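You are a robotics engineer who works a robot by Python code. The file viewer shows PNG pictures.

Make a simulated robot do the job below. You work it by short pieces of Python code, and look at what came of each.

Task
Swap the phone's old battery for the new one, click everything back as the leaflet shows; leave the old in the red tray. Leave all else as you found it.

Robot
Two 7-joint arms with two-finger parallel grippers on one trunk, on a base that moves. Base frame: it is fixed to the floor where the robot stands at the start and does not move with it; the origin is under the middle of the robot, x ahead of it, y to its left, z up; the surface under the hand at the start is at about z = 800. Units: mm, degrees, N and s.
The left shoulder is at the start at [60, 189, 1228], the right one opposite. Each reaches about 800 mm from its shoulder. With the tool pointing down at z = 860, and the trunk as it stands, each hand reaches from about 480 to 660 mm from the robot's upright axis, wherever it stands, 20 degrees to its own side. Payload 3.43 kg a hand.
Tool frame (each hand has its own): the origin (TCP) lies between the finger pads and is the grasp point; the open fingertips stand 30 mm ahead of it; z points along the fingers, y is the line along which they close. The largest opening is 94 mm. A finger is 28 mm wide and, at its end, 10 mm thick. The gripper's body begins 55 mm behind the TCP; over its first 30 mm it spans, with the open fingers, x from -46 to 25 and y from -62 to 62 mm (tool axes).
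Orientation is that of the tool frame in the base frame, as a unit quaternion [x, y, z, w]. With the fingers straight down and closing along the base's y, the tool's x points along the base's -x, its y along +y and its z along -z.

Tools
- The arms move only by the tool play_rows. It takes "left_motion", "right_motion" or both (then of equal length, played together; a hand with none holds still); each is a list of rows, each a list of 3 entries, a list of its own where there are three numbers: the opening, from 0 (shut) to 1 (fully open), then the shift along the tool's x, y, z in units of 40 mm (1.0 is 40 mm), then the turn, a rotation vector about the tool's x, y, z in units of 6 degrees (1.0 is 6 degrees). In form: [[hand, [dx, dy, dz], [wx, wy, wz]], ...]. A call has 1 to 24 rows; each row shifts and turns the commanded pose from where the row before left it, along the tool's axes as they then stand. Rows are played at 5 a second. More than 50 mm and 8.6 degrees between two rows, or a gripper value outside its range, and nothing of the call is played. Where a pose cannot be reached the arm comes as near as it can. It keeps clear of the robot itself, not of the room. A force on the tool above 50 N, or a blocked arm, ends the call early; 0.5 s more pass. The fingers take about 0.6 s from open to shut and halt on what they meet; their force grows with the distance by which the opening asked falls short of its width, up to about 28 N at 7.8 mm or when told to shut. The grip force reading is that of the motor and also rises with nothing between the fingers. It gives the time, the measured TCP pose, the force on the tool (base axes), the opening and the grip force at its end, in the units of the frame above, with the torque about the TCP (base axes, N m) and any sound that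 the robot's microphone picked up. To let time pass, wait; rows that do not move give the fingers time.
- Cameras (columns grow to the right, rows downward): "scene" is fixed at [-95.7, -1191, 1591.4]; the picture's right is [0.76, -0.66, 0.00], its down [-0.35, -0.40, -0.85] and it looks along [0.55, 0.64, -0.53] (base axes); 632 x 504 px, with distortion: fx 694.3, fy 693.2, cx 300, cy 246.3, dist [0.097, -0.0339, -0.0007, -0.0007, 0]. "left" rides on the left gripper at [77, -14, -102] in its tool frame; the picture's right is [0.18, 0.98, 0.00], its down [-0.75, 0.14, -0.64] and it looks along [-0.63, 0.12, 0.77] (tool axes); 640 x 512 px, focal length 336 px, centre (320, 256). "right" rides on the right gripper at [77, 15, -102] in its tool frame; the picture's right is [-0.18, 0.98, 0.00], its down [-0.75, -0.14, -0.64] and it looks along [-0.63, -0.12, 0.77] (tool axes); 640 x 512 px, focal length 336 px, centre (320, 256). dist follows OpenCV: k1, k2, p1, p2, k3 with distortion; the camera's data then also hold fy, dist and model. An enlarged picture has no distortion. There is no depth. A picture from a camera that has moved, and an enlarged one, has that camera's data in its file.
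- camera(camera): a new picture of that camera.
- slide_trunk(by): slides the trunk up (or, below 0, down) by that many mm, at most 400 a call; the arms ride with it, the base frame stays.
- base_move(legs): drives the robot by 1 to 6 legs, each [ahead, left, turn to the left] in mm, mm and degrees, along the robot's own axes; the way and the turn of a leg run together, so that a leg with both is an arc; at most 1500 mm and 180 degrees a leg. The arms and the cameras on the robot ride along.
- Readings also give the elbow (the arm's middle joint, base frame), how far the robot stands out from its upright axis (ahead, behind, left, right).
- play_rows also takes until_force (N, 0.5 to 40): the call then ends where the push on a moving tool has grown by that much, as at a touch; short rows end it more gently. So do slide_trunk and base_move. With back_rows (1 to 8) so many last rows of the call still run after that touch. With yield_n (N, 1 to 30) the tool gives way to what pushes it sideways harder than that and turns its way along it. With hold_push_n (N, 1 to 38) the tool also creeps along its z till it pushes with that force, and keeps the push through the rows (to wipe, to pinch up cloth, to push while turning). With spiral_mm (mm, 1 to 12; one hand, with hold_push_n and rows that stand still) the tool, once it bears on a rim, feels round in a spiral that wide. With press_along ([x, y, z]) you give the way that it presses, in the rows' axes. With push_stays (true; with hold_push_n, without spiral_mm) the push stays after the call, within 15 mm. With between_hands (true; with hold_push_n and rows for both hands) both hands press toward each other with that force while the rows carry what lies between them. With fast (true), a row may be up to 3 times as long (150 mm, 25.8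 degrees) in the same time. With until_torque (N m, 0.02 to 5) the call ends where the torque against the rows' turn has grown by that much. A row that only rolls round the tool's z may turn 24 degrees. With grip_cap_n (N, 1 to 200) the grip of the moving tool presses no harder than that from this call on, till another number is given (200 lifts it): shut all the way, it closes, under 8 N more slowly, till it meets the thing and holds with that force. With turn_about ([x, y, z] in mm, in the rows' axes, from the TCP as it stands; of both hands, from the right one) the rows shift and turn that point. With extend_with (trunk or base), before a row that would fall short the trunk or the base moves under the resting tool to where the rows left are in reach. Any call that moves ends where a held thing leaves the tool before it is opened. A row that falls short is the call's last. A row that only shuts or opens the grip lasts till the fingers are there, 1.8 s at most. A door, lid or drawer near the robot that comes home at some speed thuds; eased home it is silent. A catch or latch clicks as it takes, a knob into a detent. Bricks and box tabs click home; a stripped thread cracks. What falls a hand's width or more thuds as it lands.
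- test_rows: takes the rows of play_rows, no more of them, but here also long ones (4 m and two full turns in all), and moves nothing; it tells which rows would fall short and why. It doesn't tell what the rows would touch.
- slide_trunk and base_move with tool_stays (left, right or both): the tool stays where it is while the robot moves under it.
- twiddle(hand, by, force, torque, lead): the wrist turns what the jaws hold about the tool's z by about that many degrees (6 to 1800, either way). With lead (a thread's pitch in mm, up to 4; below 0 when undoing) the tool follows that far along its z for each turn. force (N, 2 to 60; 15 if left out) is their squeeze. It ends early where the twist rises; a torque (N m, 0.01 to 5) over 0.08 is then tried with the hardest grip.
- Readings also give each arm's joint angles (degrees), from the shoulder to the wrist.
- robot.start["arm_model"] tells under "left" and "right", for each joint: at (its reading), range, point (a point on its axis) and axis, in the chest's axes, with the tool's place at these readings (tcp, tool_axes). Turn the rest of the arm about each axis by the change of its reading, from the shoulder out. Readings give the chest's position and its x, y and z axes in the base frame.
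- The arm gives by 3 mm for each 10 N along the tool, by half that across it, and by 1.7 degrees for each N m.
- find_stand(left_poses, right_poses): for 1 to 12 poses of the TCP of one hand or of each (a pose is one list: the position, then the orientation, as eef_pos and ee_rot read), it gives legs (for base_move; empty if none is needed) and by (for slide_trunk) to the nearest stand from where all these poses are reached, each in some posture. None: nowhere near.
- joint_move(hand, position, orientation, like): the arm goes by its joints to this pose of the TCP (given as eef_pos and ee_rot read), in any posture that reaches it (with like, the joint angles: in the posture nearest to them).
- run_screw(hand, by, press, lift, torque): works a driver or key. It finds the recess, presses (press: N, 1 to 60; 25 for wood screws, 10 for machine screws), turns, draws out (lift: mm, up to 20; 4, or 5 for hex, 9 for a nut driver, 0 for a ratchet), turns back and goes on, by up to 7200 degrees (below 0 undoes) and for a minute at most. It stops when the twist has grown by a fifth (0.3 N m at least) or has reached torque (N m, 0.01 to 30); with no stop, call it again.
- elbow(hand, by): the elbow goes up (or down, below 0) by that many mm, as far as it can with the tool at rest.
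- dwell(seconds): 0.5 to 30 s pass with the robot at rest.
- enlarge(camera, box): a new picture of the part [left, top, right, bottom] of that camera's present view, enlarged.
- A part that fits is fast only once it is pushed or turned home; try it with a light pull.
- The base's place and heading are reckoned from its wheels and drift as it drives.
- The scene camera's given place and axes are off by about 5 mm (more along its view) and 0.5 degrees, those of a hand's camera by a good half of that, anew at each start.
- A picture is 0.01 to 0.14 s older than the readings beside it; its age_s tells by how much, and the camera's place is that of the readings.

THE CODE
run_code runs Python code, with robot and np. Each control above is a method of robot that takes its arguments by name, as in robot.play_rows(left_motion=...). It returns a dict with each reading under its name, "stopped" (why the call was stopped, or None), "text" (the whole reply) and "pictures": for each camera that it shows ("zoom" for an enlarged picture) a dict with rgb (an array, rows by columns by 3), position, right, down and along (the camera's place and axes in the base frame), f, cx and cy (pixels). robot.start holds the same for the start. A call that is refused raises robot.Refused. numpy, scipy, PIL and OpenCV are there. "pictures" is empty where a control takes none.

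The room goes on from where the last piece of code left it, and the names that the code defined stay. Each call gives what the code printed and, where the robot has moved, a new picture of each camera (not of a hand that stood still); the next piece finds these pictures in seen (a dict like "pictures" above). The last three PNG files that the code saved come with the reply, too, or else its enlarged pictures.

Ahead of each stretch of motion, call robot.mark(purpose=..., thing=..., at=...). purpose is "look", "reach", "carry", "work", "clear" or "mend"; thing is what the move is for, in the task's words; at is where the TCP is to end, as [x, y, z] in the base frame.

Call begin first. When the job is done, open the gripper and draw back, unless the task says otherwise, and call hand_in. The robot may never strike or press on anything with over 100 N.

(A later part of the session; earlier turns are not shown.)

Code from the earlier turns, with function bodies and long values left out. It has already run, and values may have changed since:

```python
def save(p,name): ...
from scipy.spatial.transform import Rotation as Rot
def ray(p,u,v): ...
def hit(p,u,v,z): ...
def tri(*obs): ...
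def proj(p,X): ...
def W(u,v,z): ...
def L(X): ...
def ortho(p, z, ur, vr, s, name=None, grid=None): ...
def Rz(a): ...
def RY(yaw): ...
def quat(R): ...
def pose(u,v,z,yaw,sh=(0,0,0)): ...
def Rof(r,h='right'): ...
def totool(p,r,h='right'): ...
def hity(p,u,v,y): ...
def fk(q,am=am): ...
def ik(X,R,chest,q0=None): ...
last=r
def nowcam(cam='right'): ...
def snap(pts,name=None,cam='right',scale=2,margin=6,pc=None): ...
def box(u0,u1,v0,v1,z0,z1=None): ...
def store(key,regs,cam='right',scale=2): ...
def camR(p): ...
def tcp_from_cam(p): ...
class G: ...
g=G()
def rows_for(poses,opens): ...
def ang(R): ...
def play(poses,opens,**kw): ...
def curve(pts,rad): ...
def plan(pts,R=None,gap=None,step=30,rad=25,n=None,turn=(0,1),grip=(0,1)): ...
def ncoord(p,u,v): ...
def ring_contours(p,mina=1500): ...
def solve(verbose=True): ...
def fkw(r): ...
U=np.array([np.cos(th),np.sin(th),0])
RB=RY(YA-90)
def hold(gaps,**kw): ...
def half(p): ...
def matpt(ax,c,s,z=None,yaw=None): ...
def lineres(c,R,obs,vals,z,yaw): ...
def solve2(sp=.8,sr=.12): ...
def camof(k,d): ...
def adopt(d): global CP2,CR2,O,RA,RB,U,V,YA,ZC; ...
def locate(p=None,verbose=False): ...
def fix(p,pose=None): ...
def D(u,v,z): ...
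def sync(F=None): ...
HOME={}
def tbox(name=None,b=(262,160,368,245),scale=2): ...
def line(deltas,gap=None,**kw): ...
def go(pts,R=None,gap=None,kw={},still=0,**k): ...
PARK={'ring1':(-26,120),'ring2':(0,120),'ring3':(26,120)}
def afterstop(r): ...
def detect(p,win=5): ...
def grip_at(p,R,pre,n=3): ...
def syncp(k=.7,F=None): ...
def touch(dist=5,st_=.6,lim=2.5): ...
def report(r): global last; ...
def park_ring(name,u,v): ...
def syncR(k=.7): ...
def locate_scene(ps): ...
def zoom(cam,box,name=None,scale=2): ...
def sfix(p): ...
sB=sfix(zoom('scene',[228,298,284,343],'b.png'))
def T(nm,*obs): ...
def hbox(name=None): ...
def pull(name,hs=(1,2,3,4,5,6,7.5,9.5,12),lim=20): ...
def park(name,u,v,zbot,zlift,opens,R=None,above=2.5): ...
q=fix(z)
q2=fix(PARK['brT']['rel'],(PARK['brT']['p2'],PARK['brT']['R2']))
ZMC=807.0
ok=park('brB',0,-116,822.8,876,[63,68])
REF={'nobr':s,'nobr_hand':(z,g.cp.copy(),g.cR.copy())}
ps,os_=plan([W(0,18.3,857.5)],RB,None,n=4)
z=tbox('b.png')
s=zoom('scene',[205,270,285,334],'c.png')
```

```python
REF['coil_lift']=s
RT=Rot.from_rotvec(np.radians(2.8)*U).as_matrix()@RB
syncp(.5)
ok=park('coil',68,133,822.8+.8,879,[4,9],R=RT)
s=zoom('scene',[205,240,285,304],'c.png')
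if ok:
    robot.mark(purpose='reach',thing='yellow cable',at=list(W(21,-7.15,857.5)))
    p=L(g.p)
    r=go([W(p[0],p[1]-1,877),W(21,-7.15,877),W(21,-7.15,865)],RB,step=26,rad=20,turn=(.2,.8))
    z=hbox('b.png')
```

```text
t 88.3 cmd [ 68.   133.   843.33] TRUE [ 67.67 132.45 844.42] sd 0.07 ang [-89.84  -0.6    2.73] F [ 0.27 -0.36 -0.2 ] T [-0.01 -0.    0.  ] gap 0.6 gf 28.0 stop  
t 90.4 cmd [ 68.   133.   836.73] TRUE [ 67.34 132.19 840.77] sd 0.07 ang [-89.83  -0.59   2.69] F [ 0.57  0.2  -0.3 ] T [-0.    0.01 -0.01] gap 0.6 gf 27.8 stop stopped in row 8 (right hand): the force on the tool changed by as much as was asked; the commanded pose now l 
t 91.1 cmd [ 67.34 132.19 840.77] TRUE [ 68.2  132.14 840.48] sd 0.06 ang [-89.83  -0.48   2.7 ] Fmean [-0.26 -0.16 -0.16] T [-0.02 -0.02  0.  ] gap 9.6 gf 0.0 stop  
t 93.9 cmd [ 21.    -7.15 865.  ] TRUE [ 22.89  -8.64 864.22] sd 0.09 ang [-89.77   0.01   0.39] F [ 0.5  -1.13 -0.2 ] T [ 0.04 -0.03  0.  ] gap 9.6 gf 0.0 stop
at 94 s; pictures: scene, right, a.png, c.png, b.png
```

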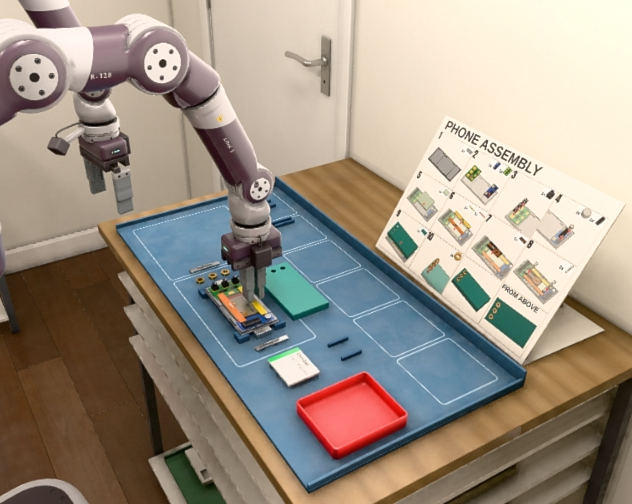

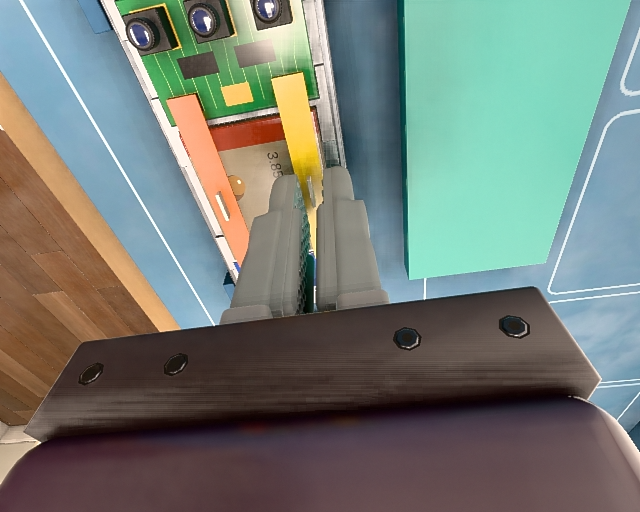

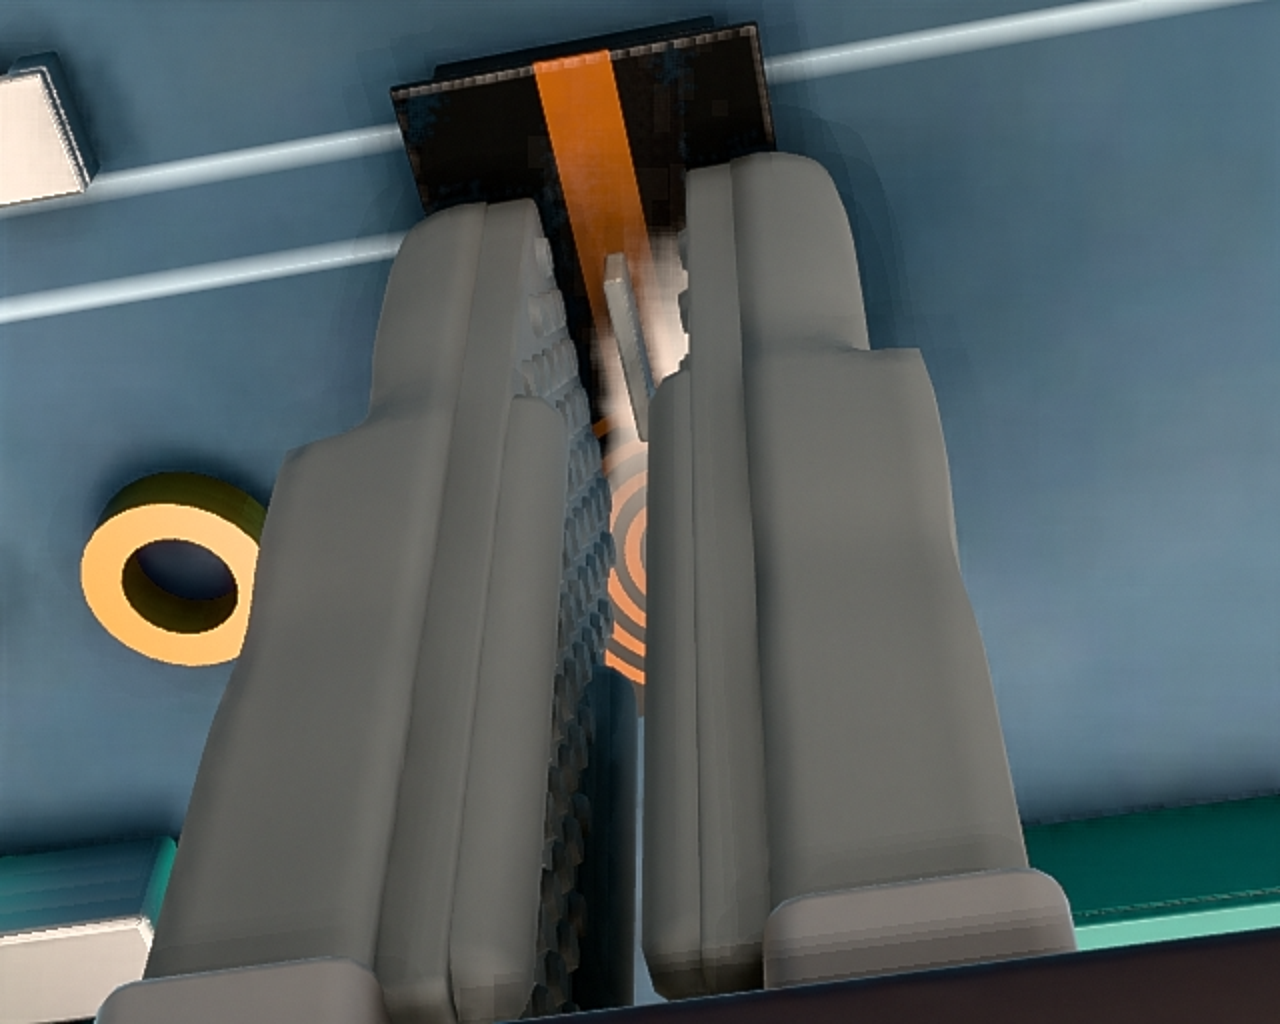

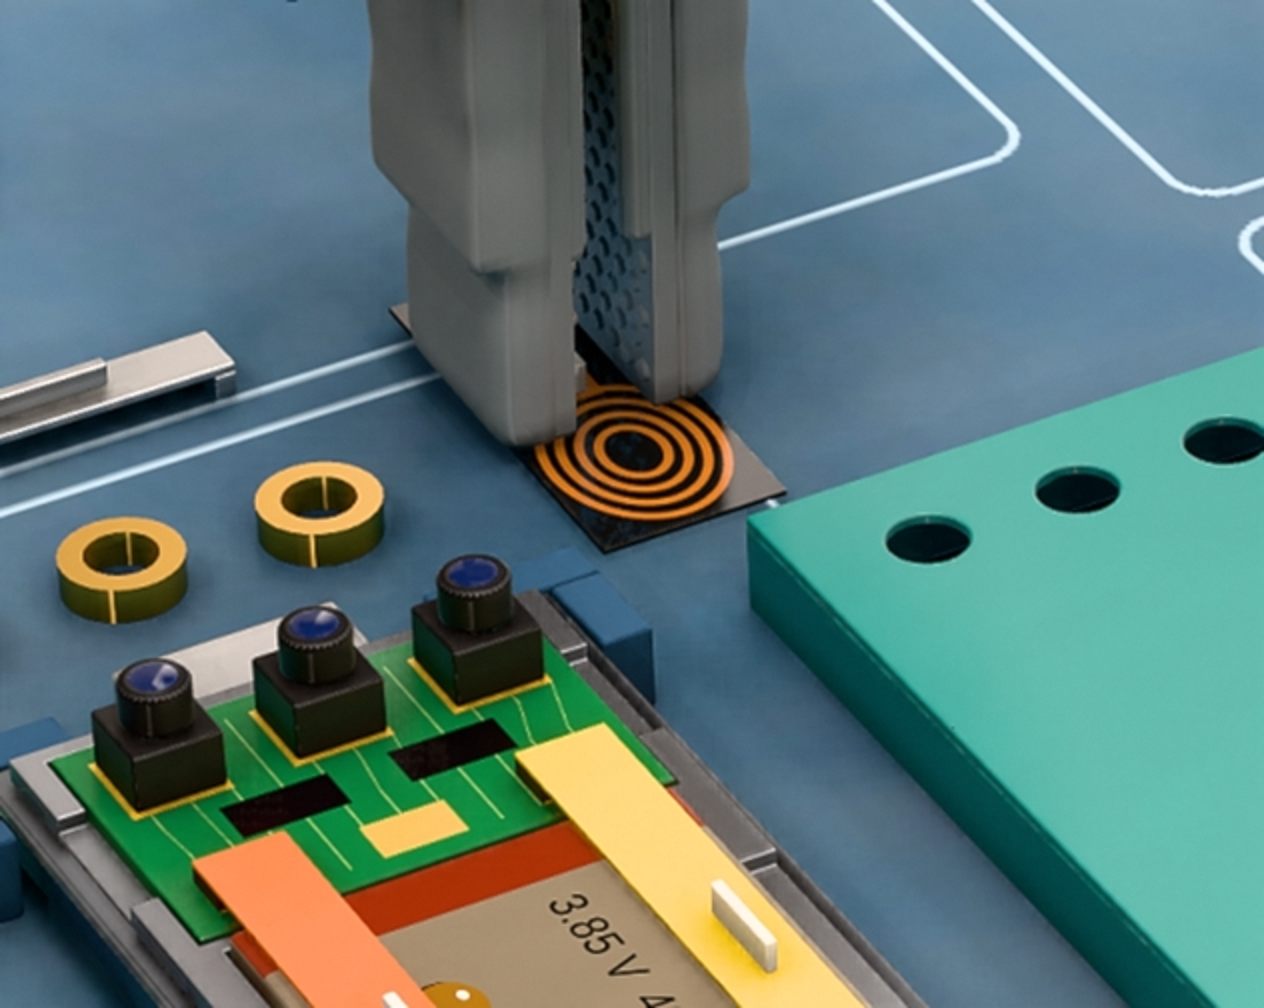

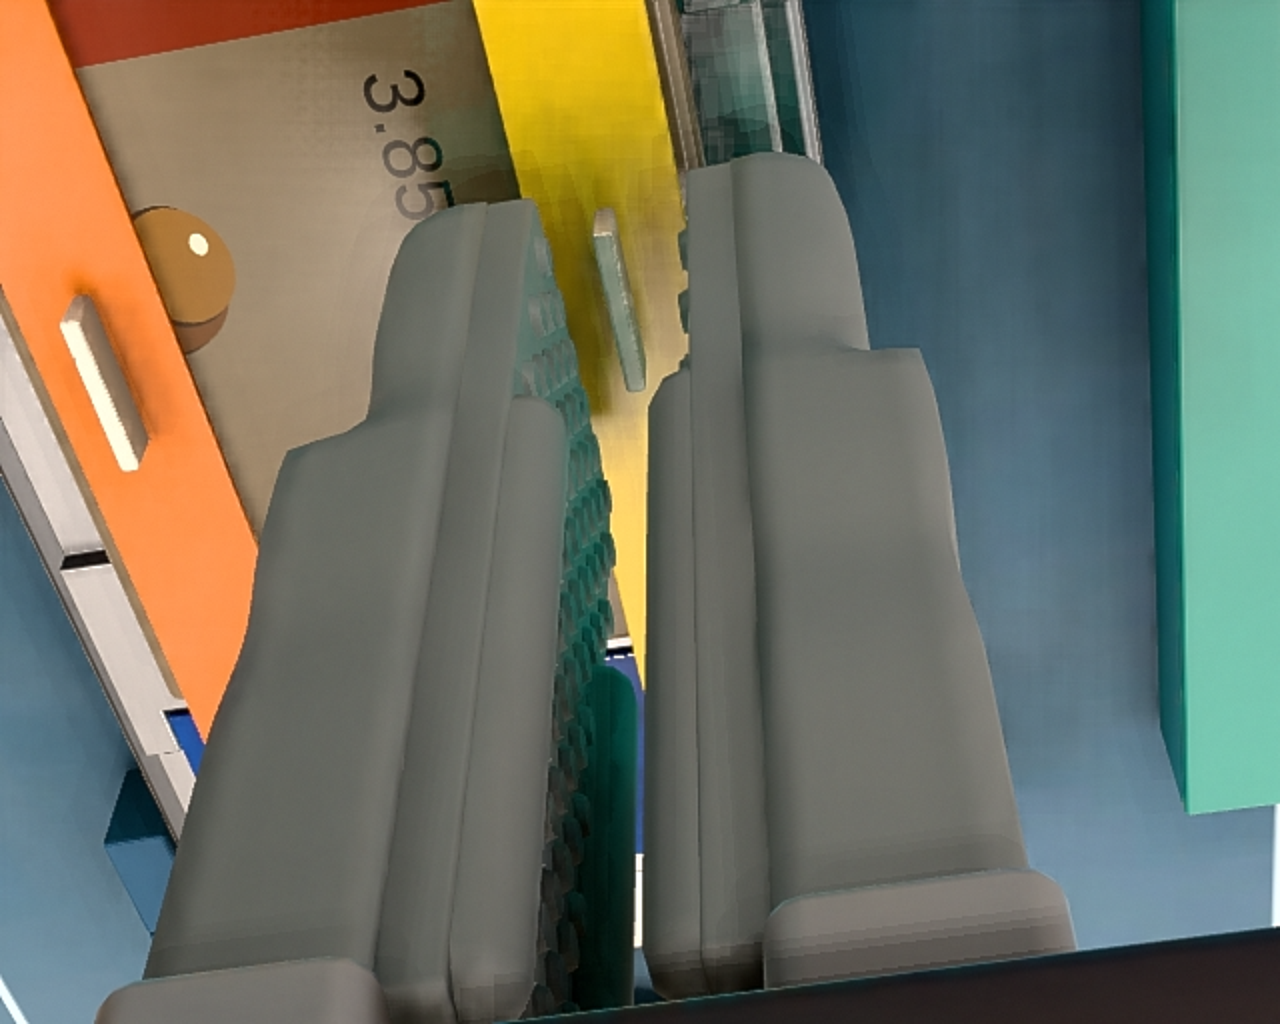

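```python
syncp(.7); syncR(.4)
ps,os_=plan([W(20.95,-7.15,857.6)],RB,None,n=4)
r=play(ps+[ps[-1]]*1,os_+os_[-1:]*1)
syncp(.6,g.F*(g.F[2]>1.5))
r=grip_at(W(20.95,-7.15,857.5),g.R,4,n=1)
if 0.3<last['right_finger_gap']<2.5 and np.abs(g.F).max()<8:
    r=pull('cabF',lim=18)
s=zoom('scene',[205,270,285,334],'c.png')
```

```text
t 95.3 cmd [ 20.95  -7.15 857.6 ] TRUE [ 20.98  -5.25 858.38] sd 0.1 ang [-89.77  -0.03  -0.31] F [ 0.46 -0.32 -0.3 ] T [-0.    0.01  0.03] gap 9.6 gf 0.1 stop  
t 96.8 cmd [ 20.95  -7.15 857.5 ] TRUE [ 21.02  -5.39 857.68] sd 0.11 ang [-90.23   0.09  -0.15] Fmean [0.04 1.14 0.66] T [ 0.06 -0.01  0.01] gap 0.7 gf 27.6 stop  
t 98.9 cmd [ 20.96  -6.98 869.5 ] TRUE [ 20.17  -6.99 868.05] sd 0.08 ang [-90.26   0.09  -0.22] F [0.65 0.32 0.1 ] T [-0.01 -0.01 -0.03] gap 0.7 gf 28.0 stop  {'heard': 'pop'}
at 99 s; pictures: scene, right, a.png, c.png
```

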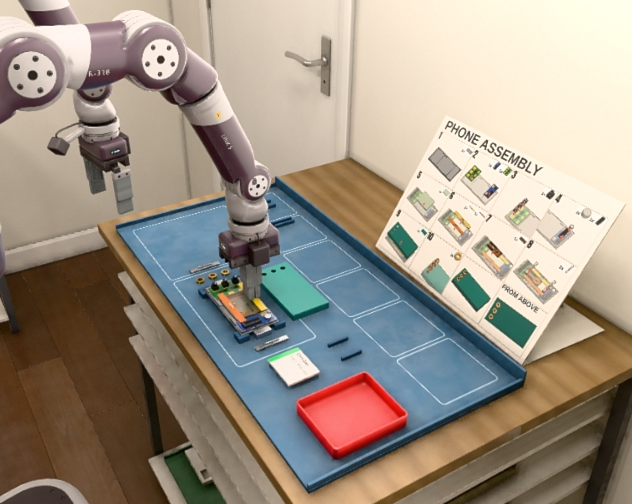

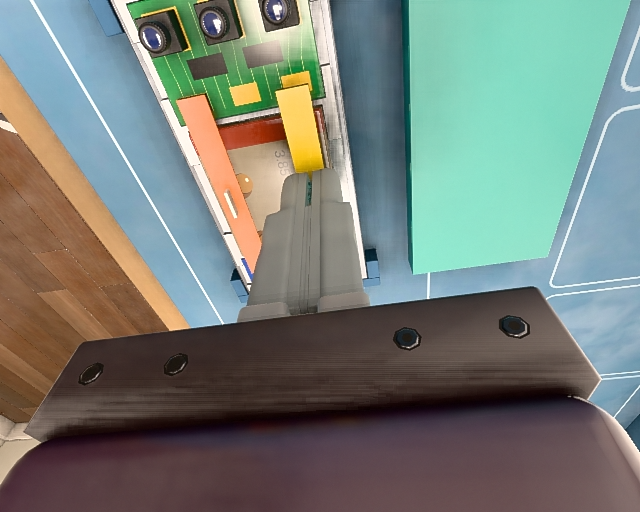

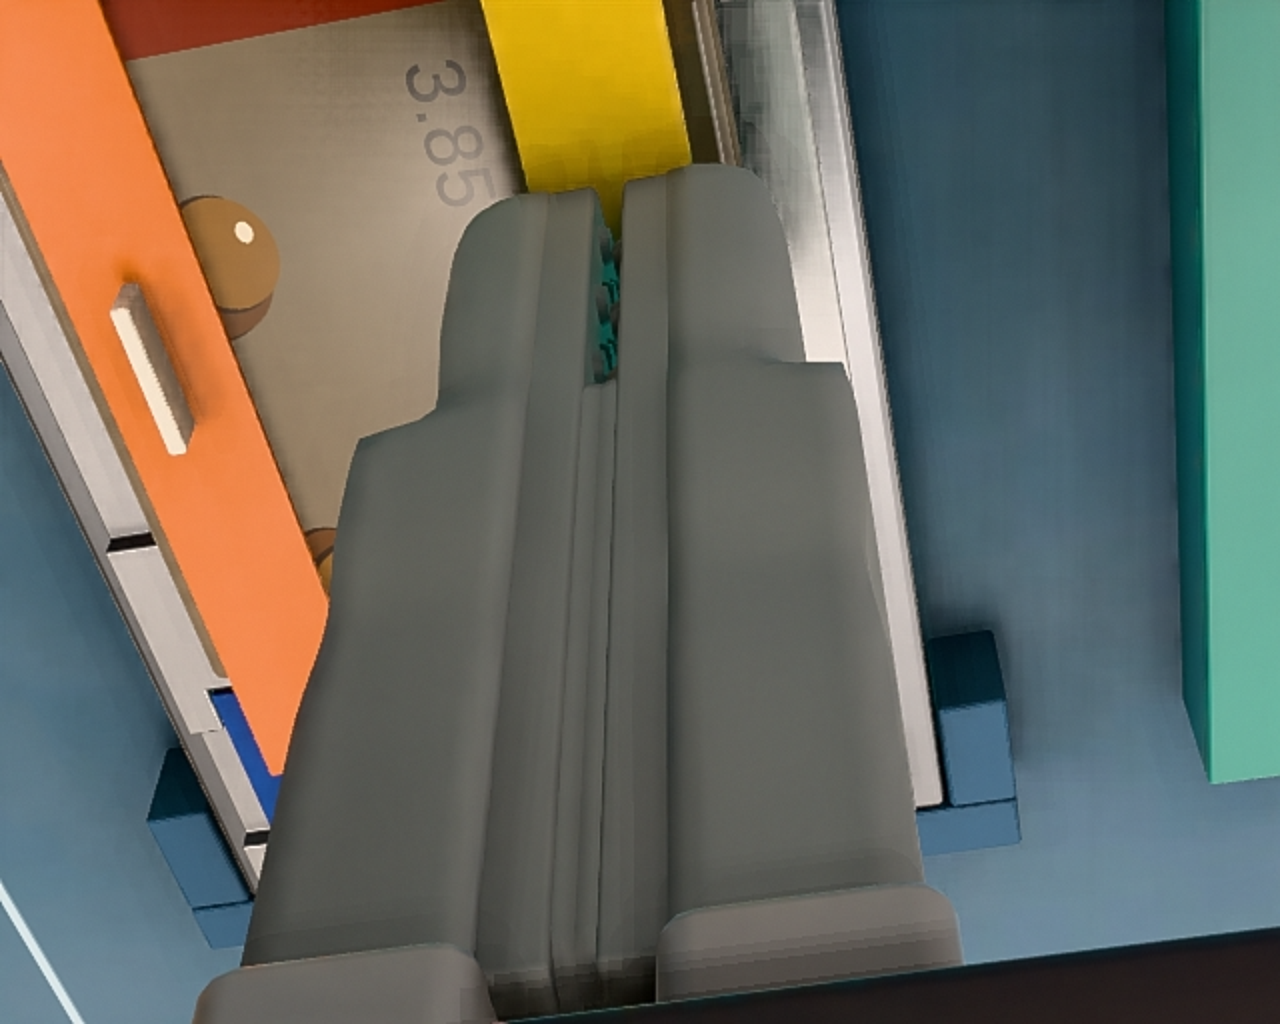

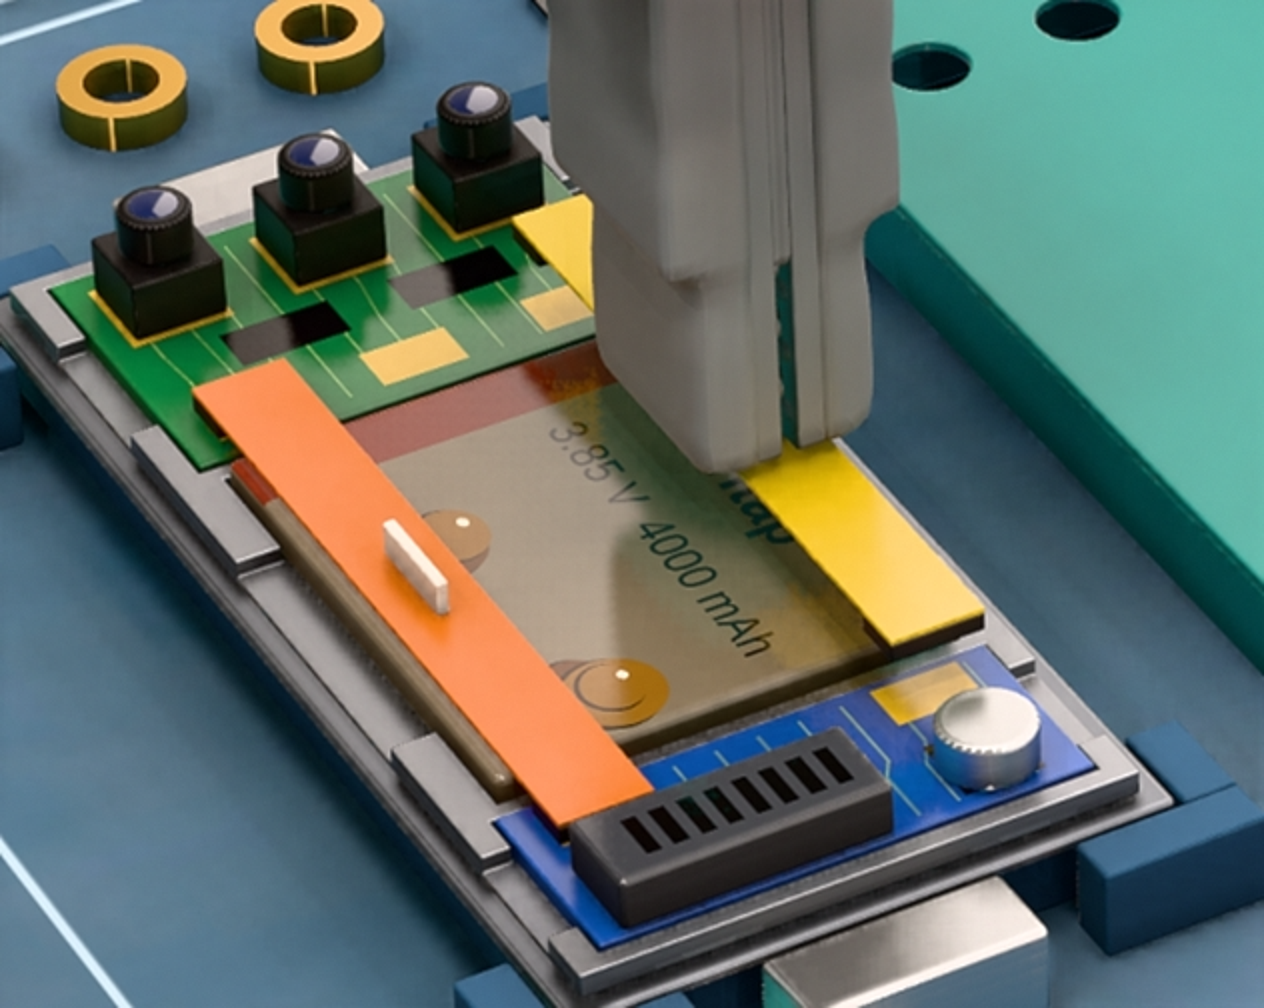

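```python
HB2=(225,60,385,188)
def cbox(name=None): return zoom('right',HB2,name)
HOME['cabF']['freec']=cbox()
syncp(.5)
ok=park('cabF',62,-136,822.8,876,[4,9],R=RB)
PARK['cabF']['relc']=cbox('c.png')
if ok:
    robot.mark(purpose='reach',thing='orange cable',at=list(W(-21,-7.15,857.5)))
    p=L(g.p)
    r=go([W(p[0],p[1],876),W(-21,-7.15,876),W(-21,-7.15,865)],RB,step=26,rad=20)
    z=hbox('b.png')
```

```text
t 102.1 cmd [  62.   -136.    844.38] TRUE [  60.57 -137.4   843.81] sd 0.02 ang [-90.27   0.14  -0.2 ] F [-0.03  0.2  -0.1 ] T [-0.04  0.   -0.02] gap 0.7 gf 27.8 stop  
t 104.6 cmd [  62.   -136.    837.78] TRUE [  62.11 -134.36  841.76] sd 0.02 ang [-90.27   0.09  -0.25] F [0.28 0.15 2.5 ] T [-0.02  0.02  0.01] gap 0.7 gf 27.9 stop stopped in row 10 (right hand): the force on the tool changed by as much as was asked; the commanded pose now  
t 105.3 cmd [  62.11 -134.36  841.16] TRUE [  62.18 -133.4   841.89] sd 0.02 ang [-90.25   0.27  -0.17] Fmean [-0.2  -0.25  0.23] T [ 0.01  0.   -0.01] gap 9.7 gf 0.1 stop  
t 107.9 cmd [-21.    -7.15 865.  ] TRUE [-20.57  -8.26 865.14] sd 0.18 ang [-90.28   0.28  -0.21] F [-0.21  0.06 -0.1 ] T [-0.01  0.01 -0.01] gap 9.7 gf 0.0 stop
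at 108 s; pictures: scene, right, a.png, c.png, b.png
```

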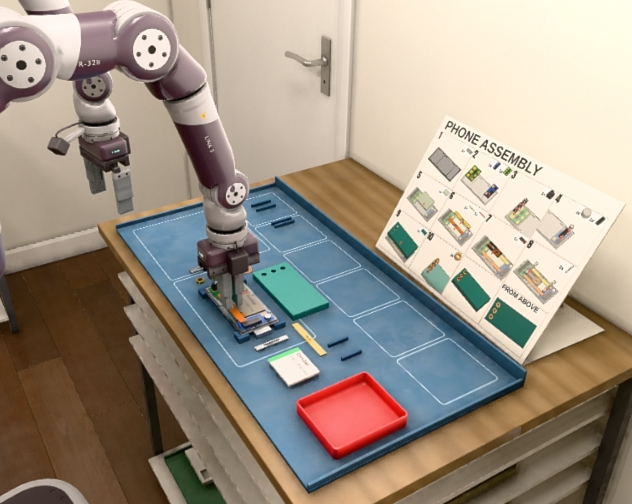

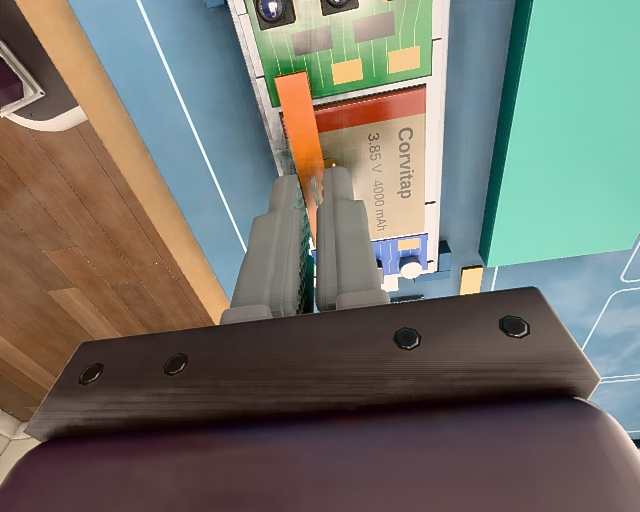

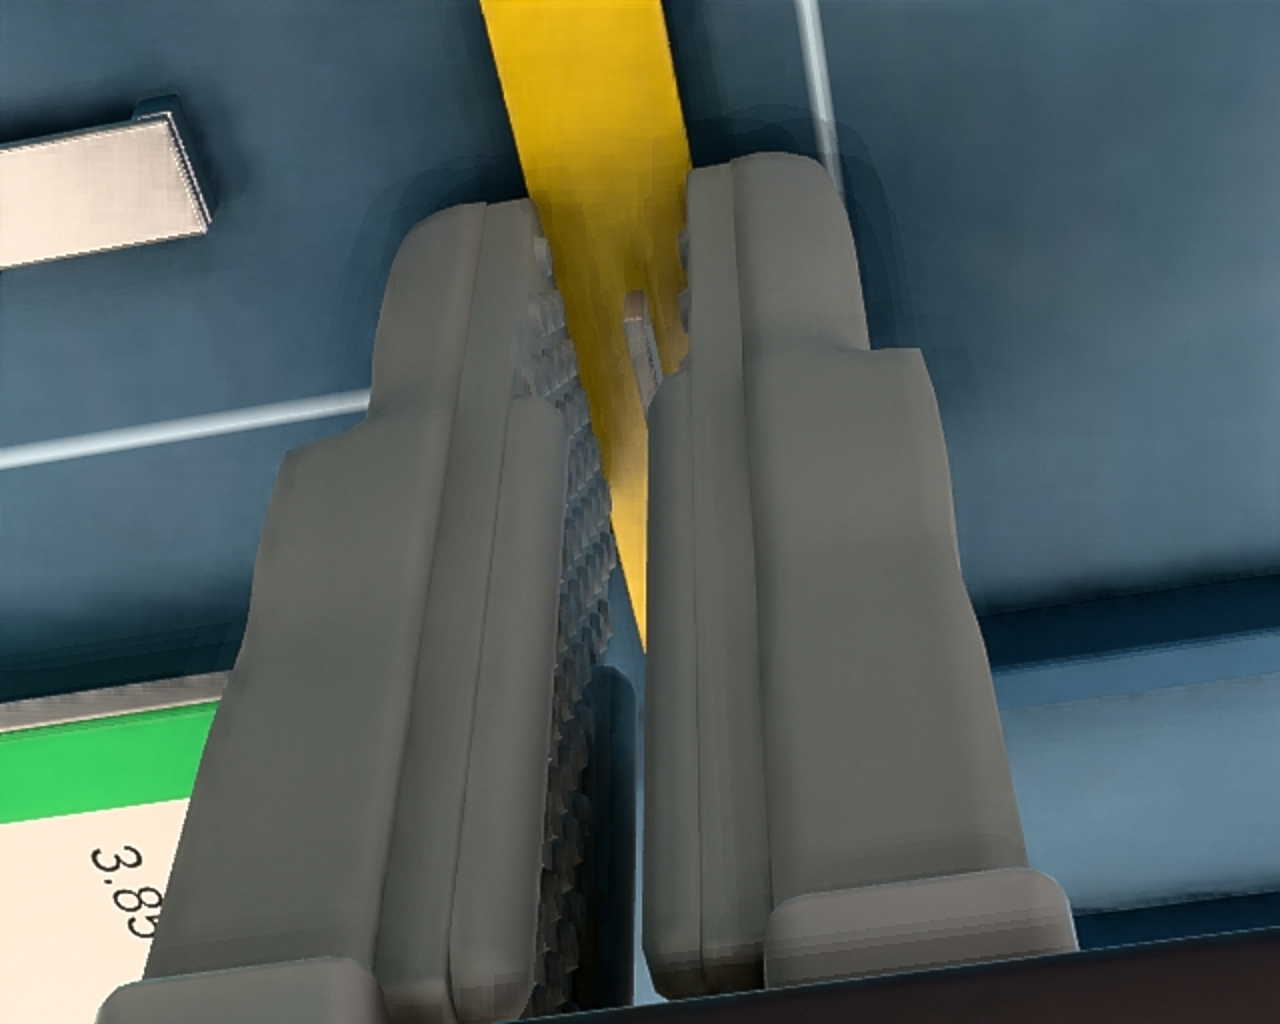

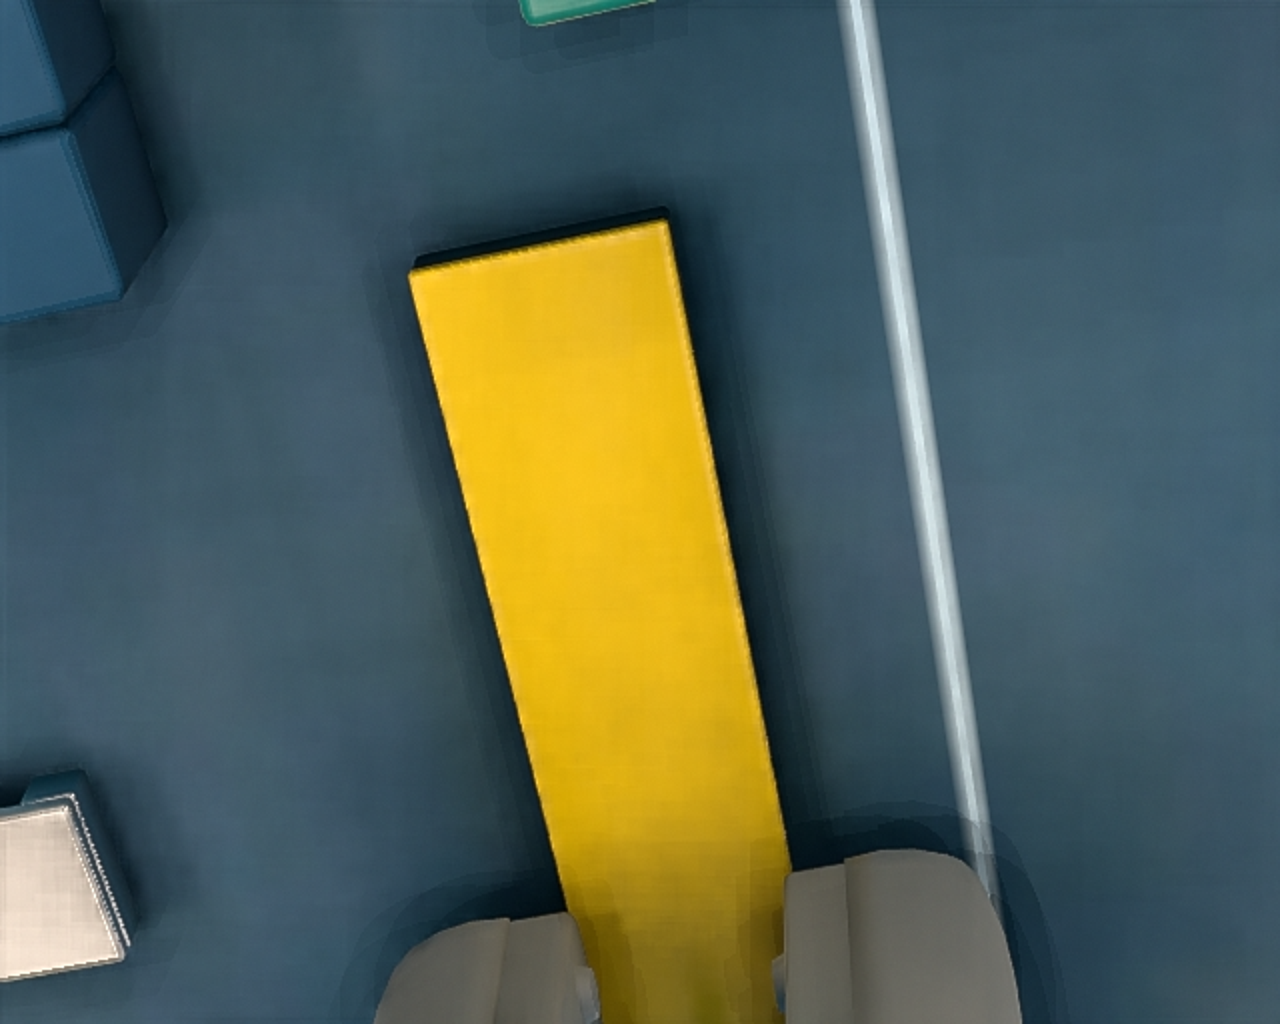

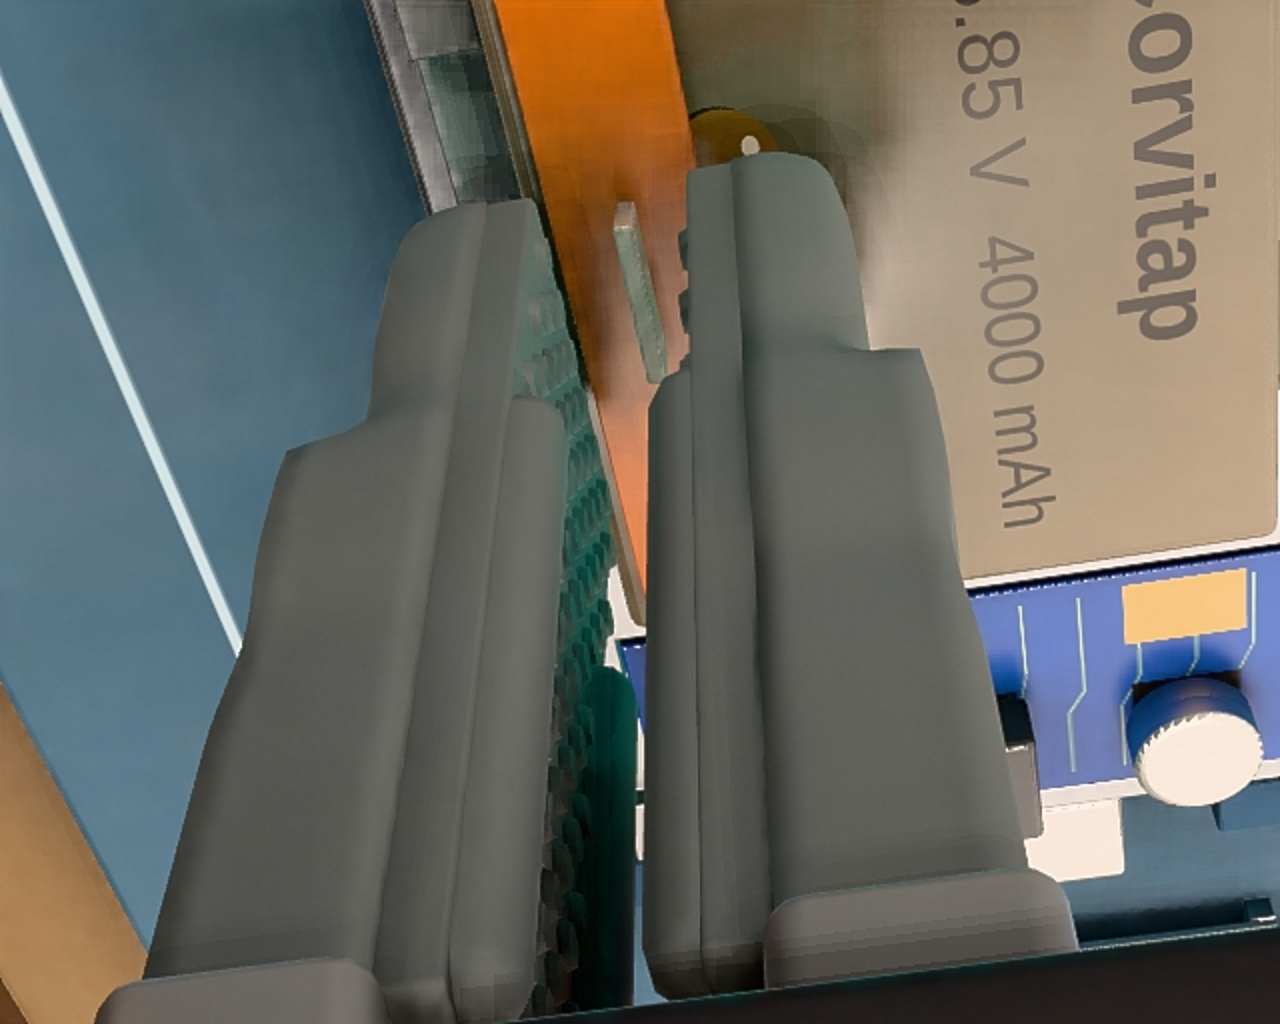

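```python
REF['old_hand']=(g.pic,z,g.cp.copy(),g.cR.copy())
_rep=report
def report(r):
    _rep(r); c0,_=tcp_from_cam(g.pic)
    print('     cam-true',L(c0)-L(g.cp),'read-true',L(r['right_eef_pos'])-L(g.cp),'chest',r['chest position'],r['chest axes'][0][1],r['robot x, y, heading'],'q',r['right_joint angles'])
report(last)
syncp(.4); syncR(.4)
ps,os_=plan([W(-20.95,-7.15,857.6)],RB,None,n=4)
r=play(ps+[ps[-1]]*1,os_+os_[-1:]*1)
syncp(.5,g.F*(g.F[2]>1.5))
r=grip_at(W(-20.95,-7.15,857.5),g.R,4,n=1)
if 0.3<last['right_finger_gap']<2.5 and np.abs(g.F).max()<8:
    hc=cbox(); r=pull('cabN',lim=18); HOME['cabN']['homec']=hc; HOME['cabN']['freec']=cbox('b.png')
s=zoom('scene',[205,270,285,334],'c.png')
```

```text
t 107.9 cmd [-21.    -7.15 865.  ] TRUE [-20.57  -8.26 865.14] sd 0.18 ang [-90.28   0.28  -0.21] F [-0.21  0.06 -0.1 ] T [-0.01  0.01 -0.01] gap 9.7 gf 0.0 stop  
     cam-true [-0.49  0.66 -0.47] read-true [-0.38  0.79  0.66] chest [12.2, -132.7, 1227.8] 0.0034 [9.0, -134.5, 0.2] q [5.1, 50.7, 30.4, 81.1, -0.6, 18.0, 95.9]
t 109.4 cmd [-20.95  -7.15 857.6 ] TRUE [-19.63  -8.21 857.22] sd 0.24 ang [-89.76   0.03   0.24] F [-0.34 -0.36 -0.6 ] T [ 0.02 -0.01  0.02] gap 9.7 gf 0.0 stop  
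     cam-true [-0.55 -0.26  0.86] read-true [ 1.14  0.05 -0.72] chest [11.7, -133.2, 1228.1] 0.0034 [9.0, -134.5, 0.2] q [5.4, 52.1, 30.5, 80.0, 0.9, 17.4, 93.7]
t 110.7 cmd [-20.95  -7.15 857.5 ] TRUE [-21.02  -7.25 857.1 ] sd 0.23 ang [-89.75  -0.17  -0.09] Fmean [-0.88 -0.71  0.42] T [-0.06  0.05  0.  ] gap 0.6 gf 28.2 stop  
     cam-true [-0.29 -0.13  0.95] read-true [ 0.85 -0.6  -1.  ] chest [11.4, -133.3, 1228.1] 0.0033 [9.0, -134.5, 0.2] q [5.1, 51.9, 30.7, 80.3, -0.2, 16.8, 95.1]
t 112.9 cmd [-21.08  -7.26 869.5 ] TRUE [-22.    -7.77 867.4 ] sd 0.2 ang [-89.71  -0.26  -0.08] F [ 1.07  0.29 -0.8 ] T [-0.01  0.02  0.  ] gap 0.6 gf 28.1 stop  {'heard': 'pop'}
     cam-true [-0.84  0.54  1.33] read-true [-0.05  0.2   0.3 ] chest [11.6, -133.2, 1228.1] 0.0034 [9.0, -134.5, 0.2] q [5.1, 49.8, 30.9, 82.0, -0.1, 17.0, 94.8]
at 113 s; pictures: scene, right, a.png, b.png, c.png
```

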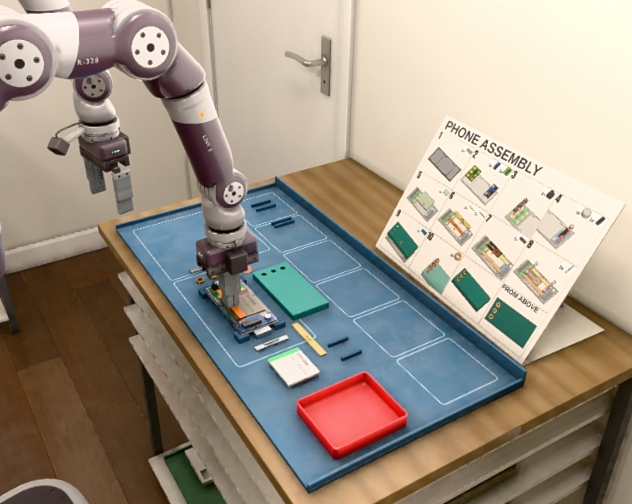

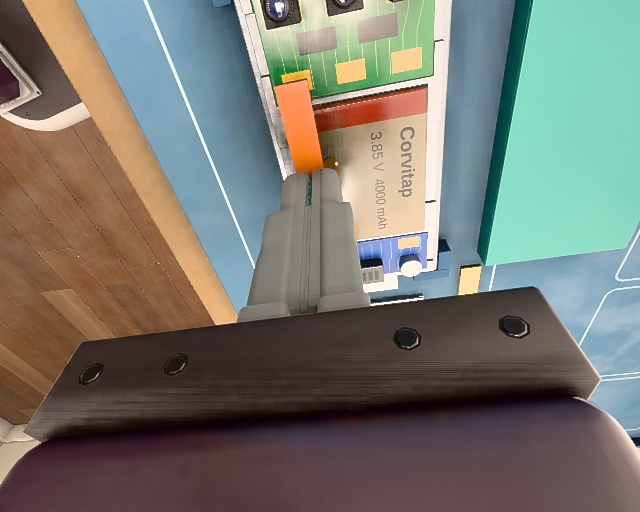

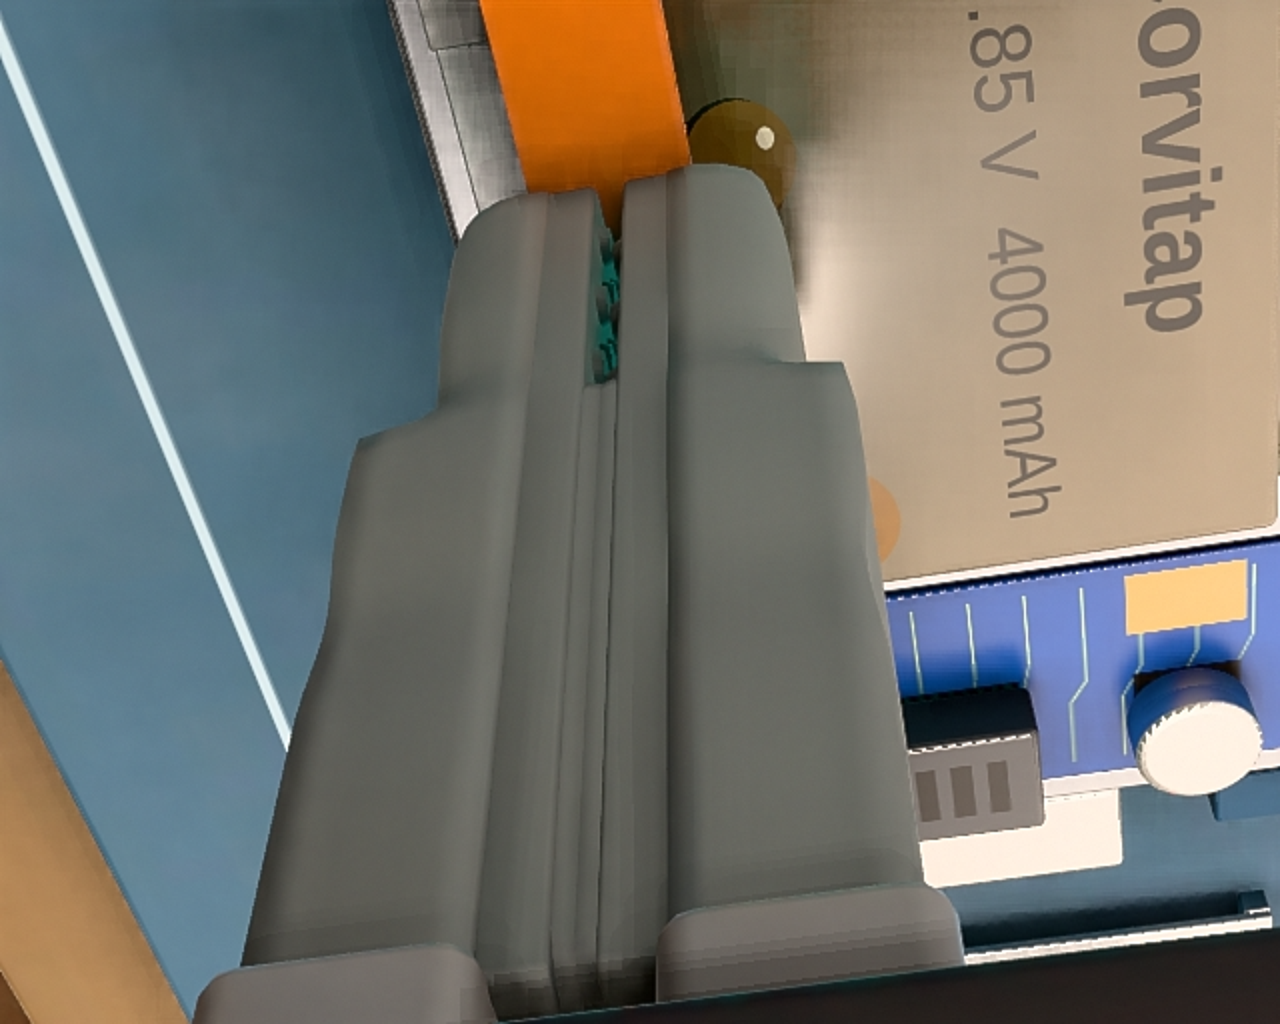

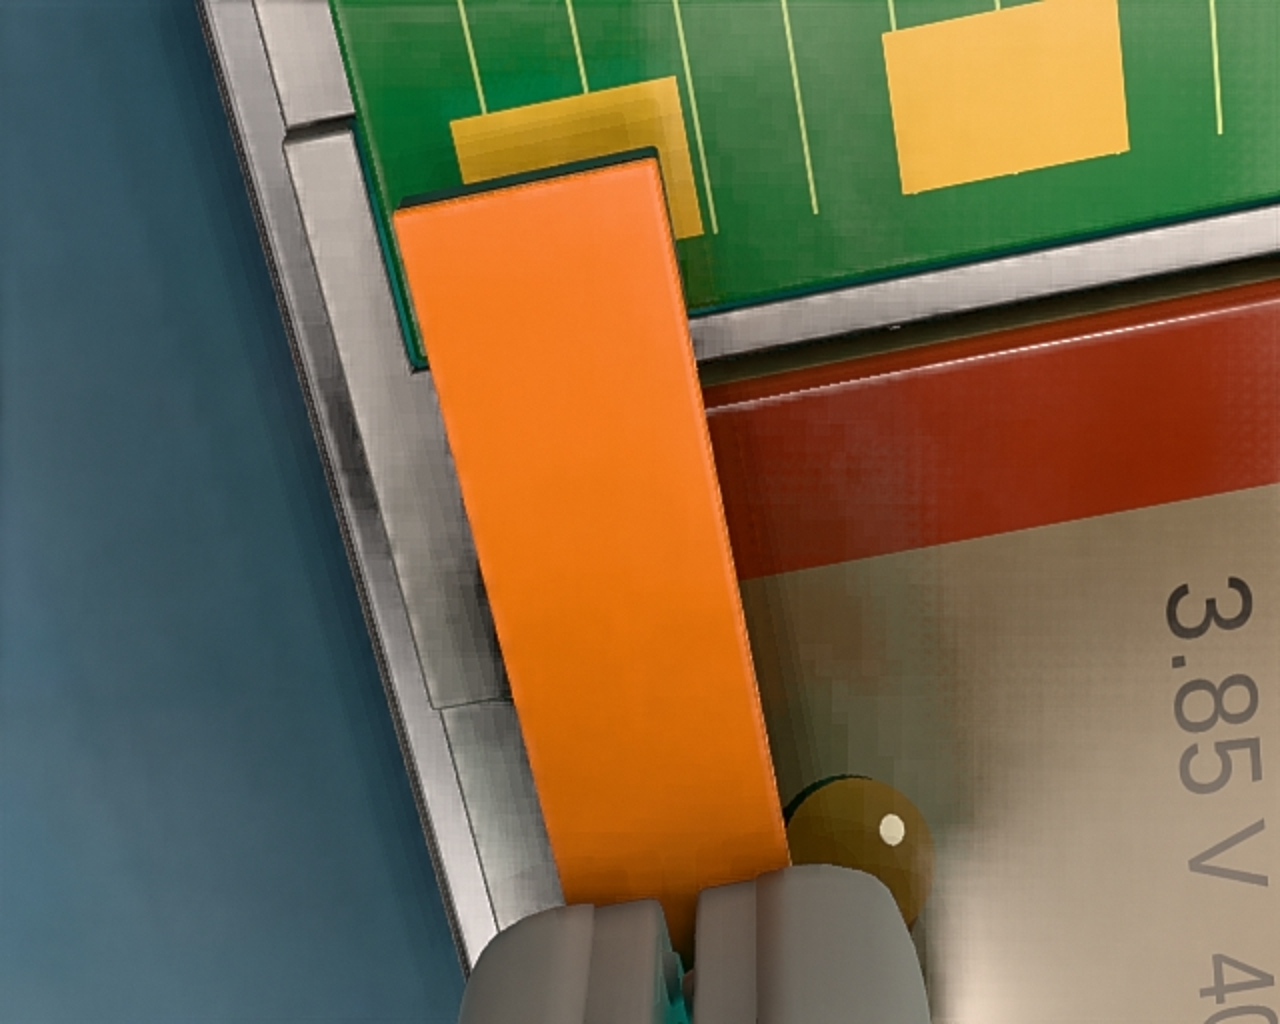

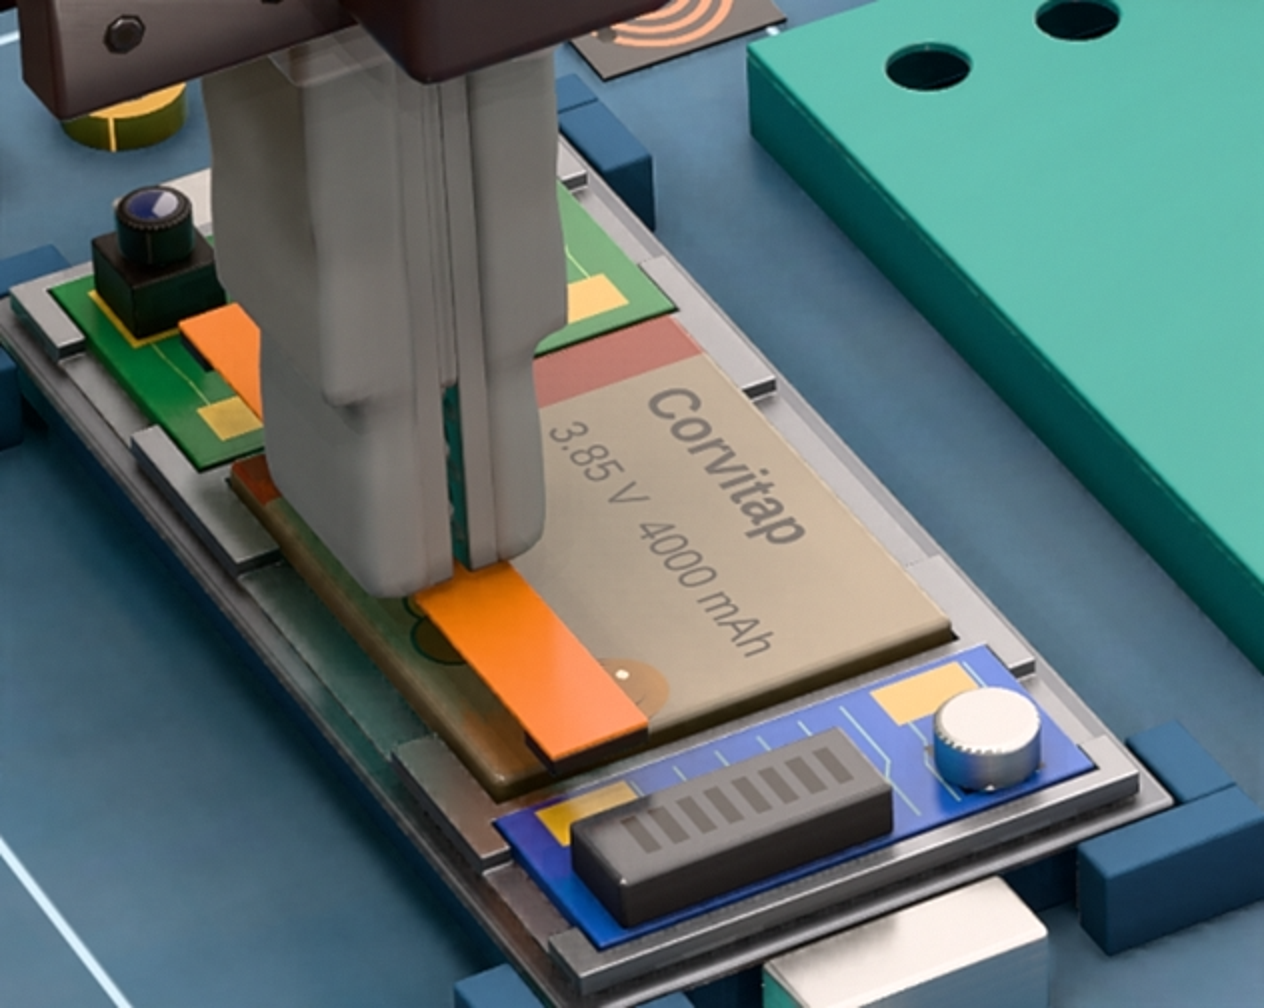

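```python
report=_rep
syncp(.4)
ok=park('cabN',-60,-7,822.8,872,[4,9],R=RB)
PARK['cabN']['relc']=cbox()
sO=sfix(zoom('scene',[215,283,285,339],'c.png'))
if ok:
    robot.mark(purpose='reach',thing='old battery',at=list(W(0,-8,852)))
    p=L(g.p)
    r=go([W(p[0],p[1],872),W(0,-8,872),W(0,-8,864)],RB,gap=66,n=9,rad=16,grip=(.4,.9))
    oa=fix(zoom('right',[210,70,430,246],'a.png')); ob=fix(zoom('right',[230,170,410,314],'b.png'))
```

```text
t 114.2 cmd [-60.   -7.  843.8] TRUE [-59.96  -6.92 844.25] sd 0.81 ang [-89.69  -0.28  -0.03] F [ 0.59  0.1  -0.9 ] T [-0.01  0.03  0.  ] gap 0.6 gf 27.9 stop  
t 116.2 cmd [-60.   -7.  837.2] TRUE [-60.24  -6.64 841.22] sd 0.79 ang [-89.69  -0.23  -0.08] F [-0.31  0.05 -0.3 ] T [0.01 0.01 0.  ] gap 0.6 gf 28.5 stop stopped in row 7 (right hand): the force on the tool changed by as much as was asked; the commanded pose now l 
t 116.7 cmd [-60.24  -6.64 841.22] TRUE [-60.48  -6.8  841.32] sd 0.79 ang [-89.67  -0.15  -0.03] Fmean [0.22 0.01 0.45] T [ 0.03 -0.01  0.  ] gap 8.0 gf 0.0 stop  
t 119.0 cmd [ -0.  -8. 864.] TRUE [ -0.68  -8.15 864.63] sd 0.15 ang [-90.08   0.08   0.13] F [0.14 0.33 0.  ] T [ 0.01 -0.02 -0.01] gap 65.0 gf 0.0 stop
at 119 s; pictures: scene, right, c.png, a.png, b.png
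```

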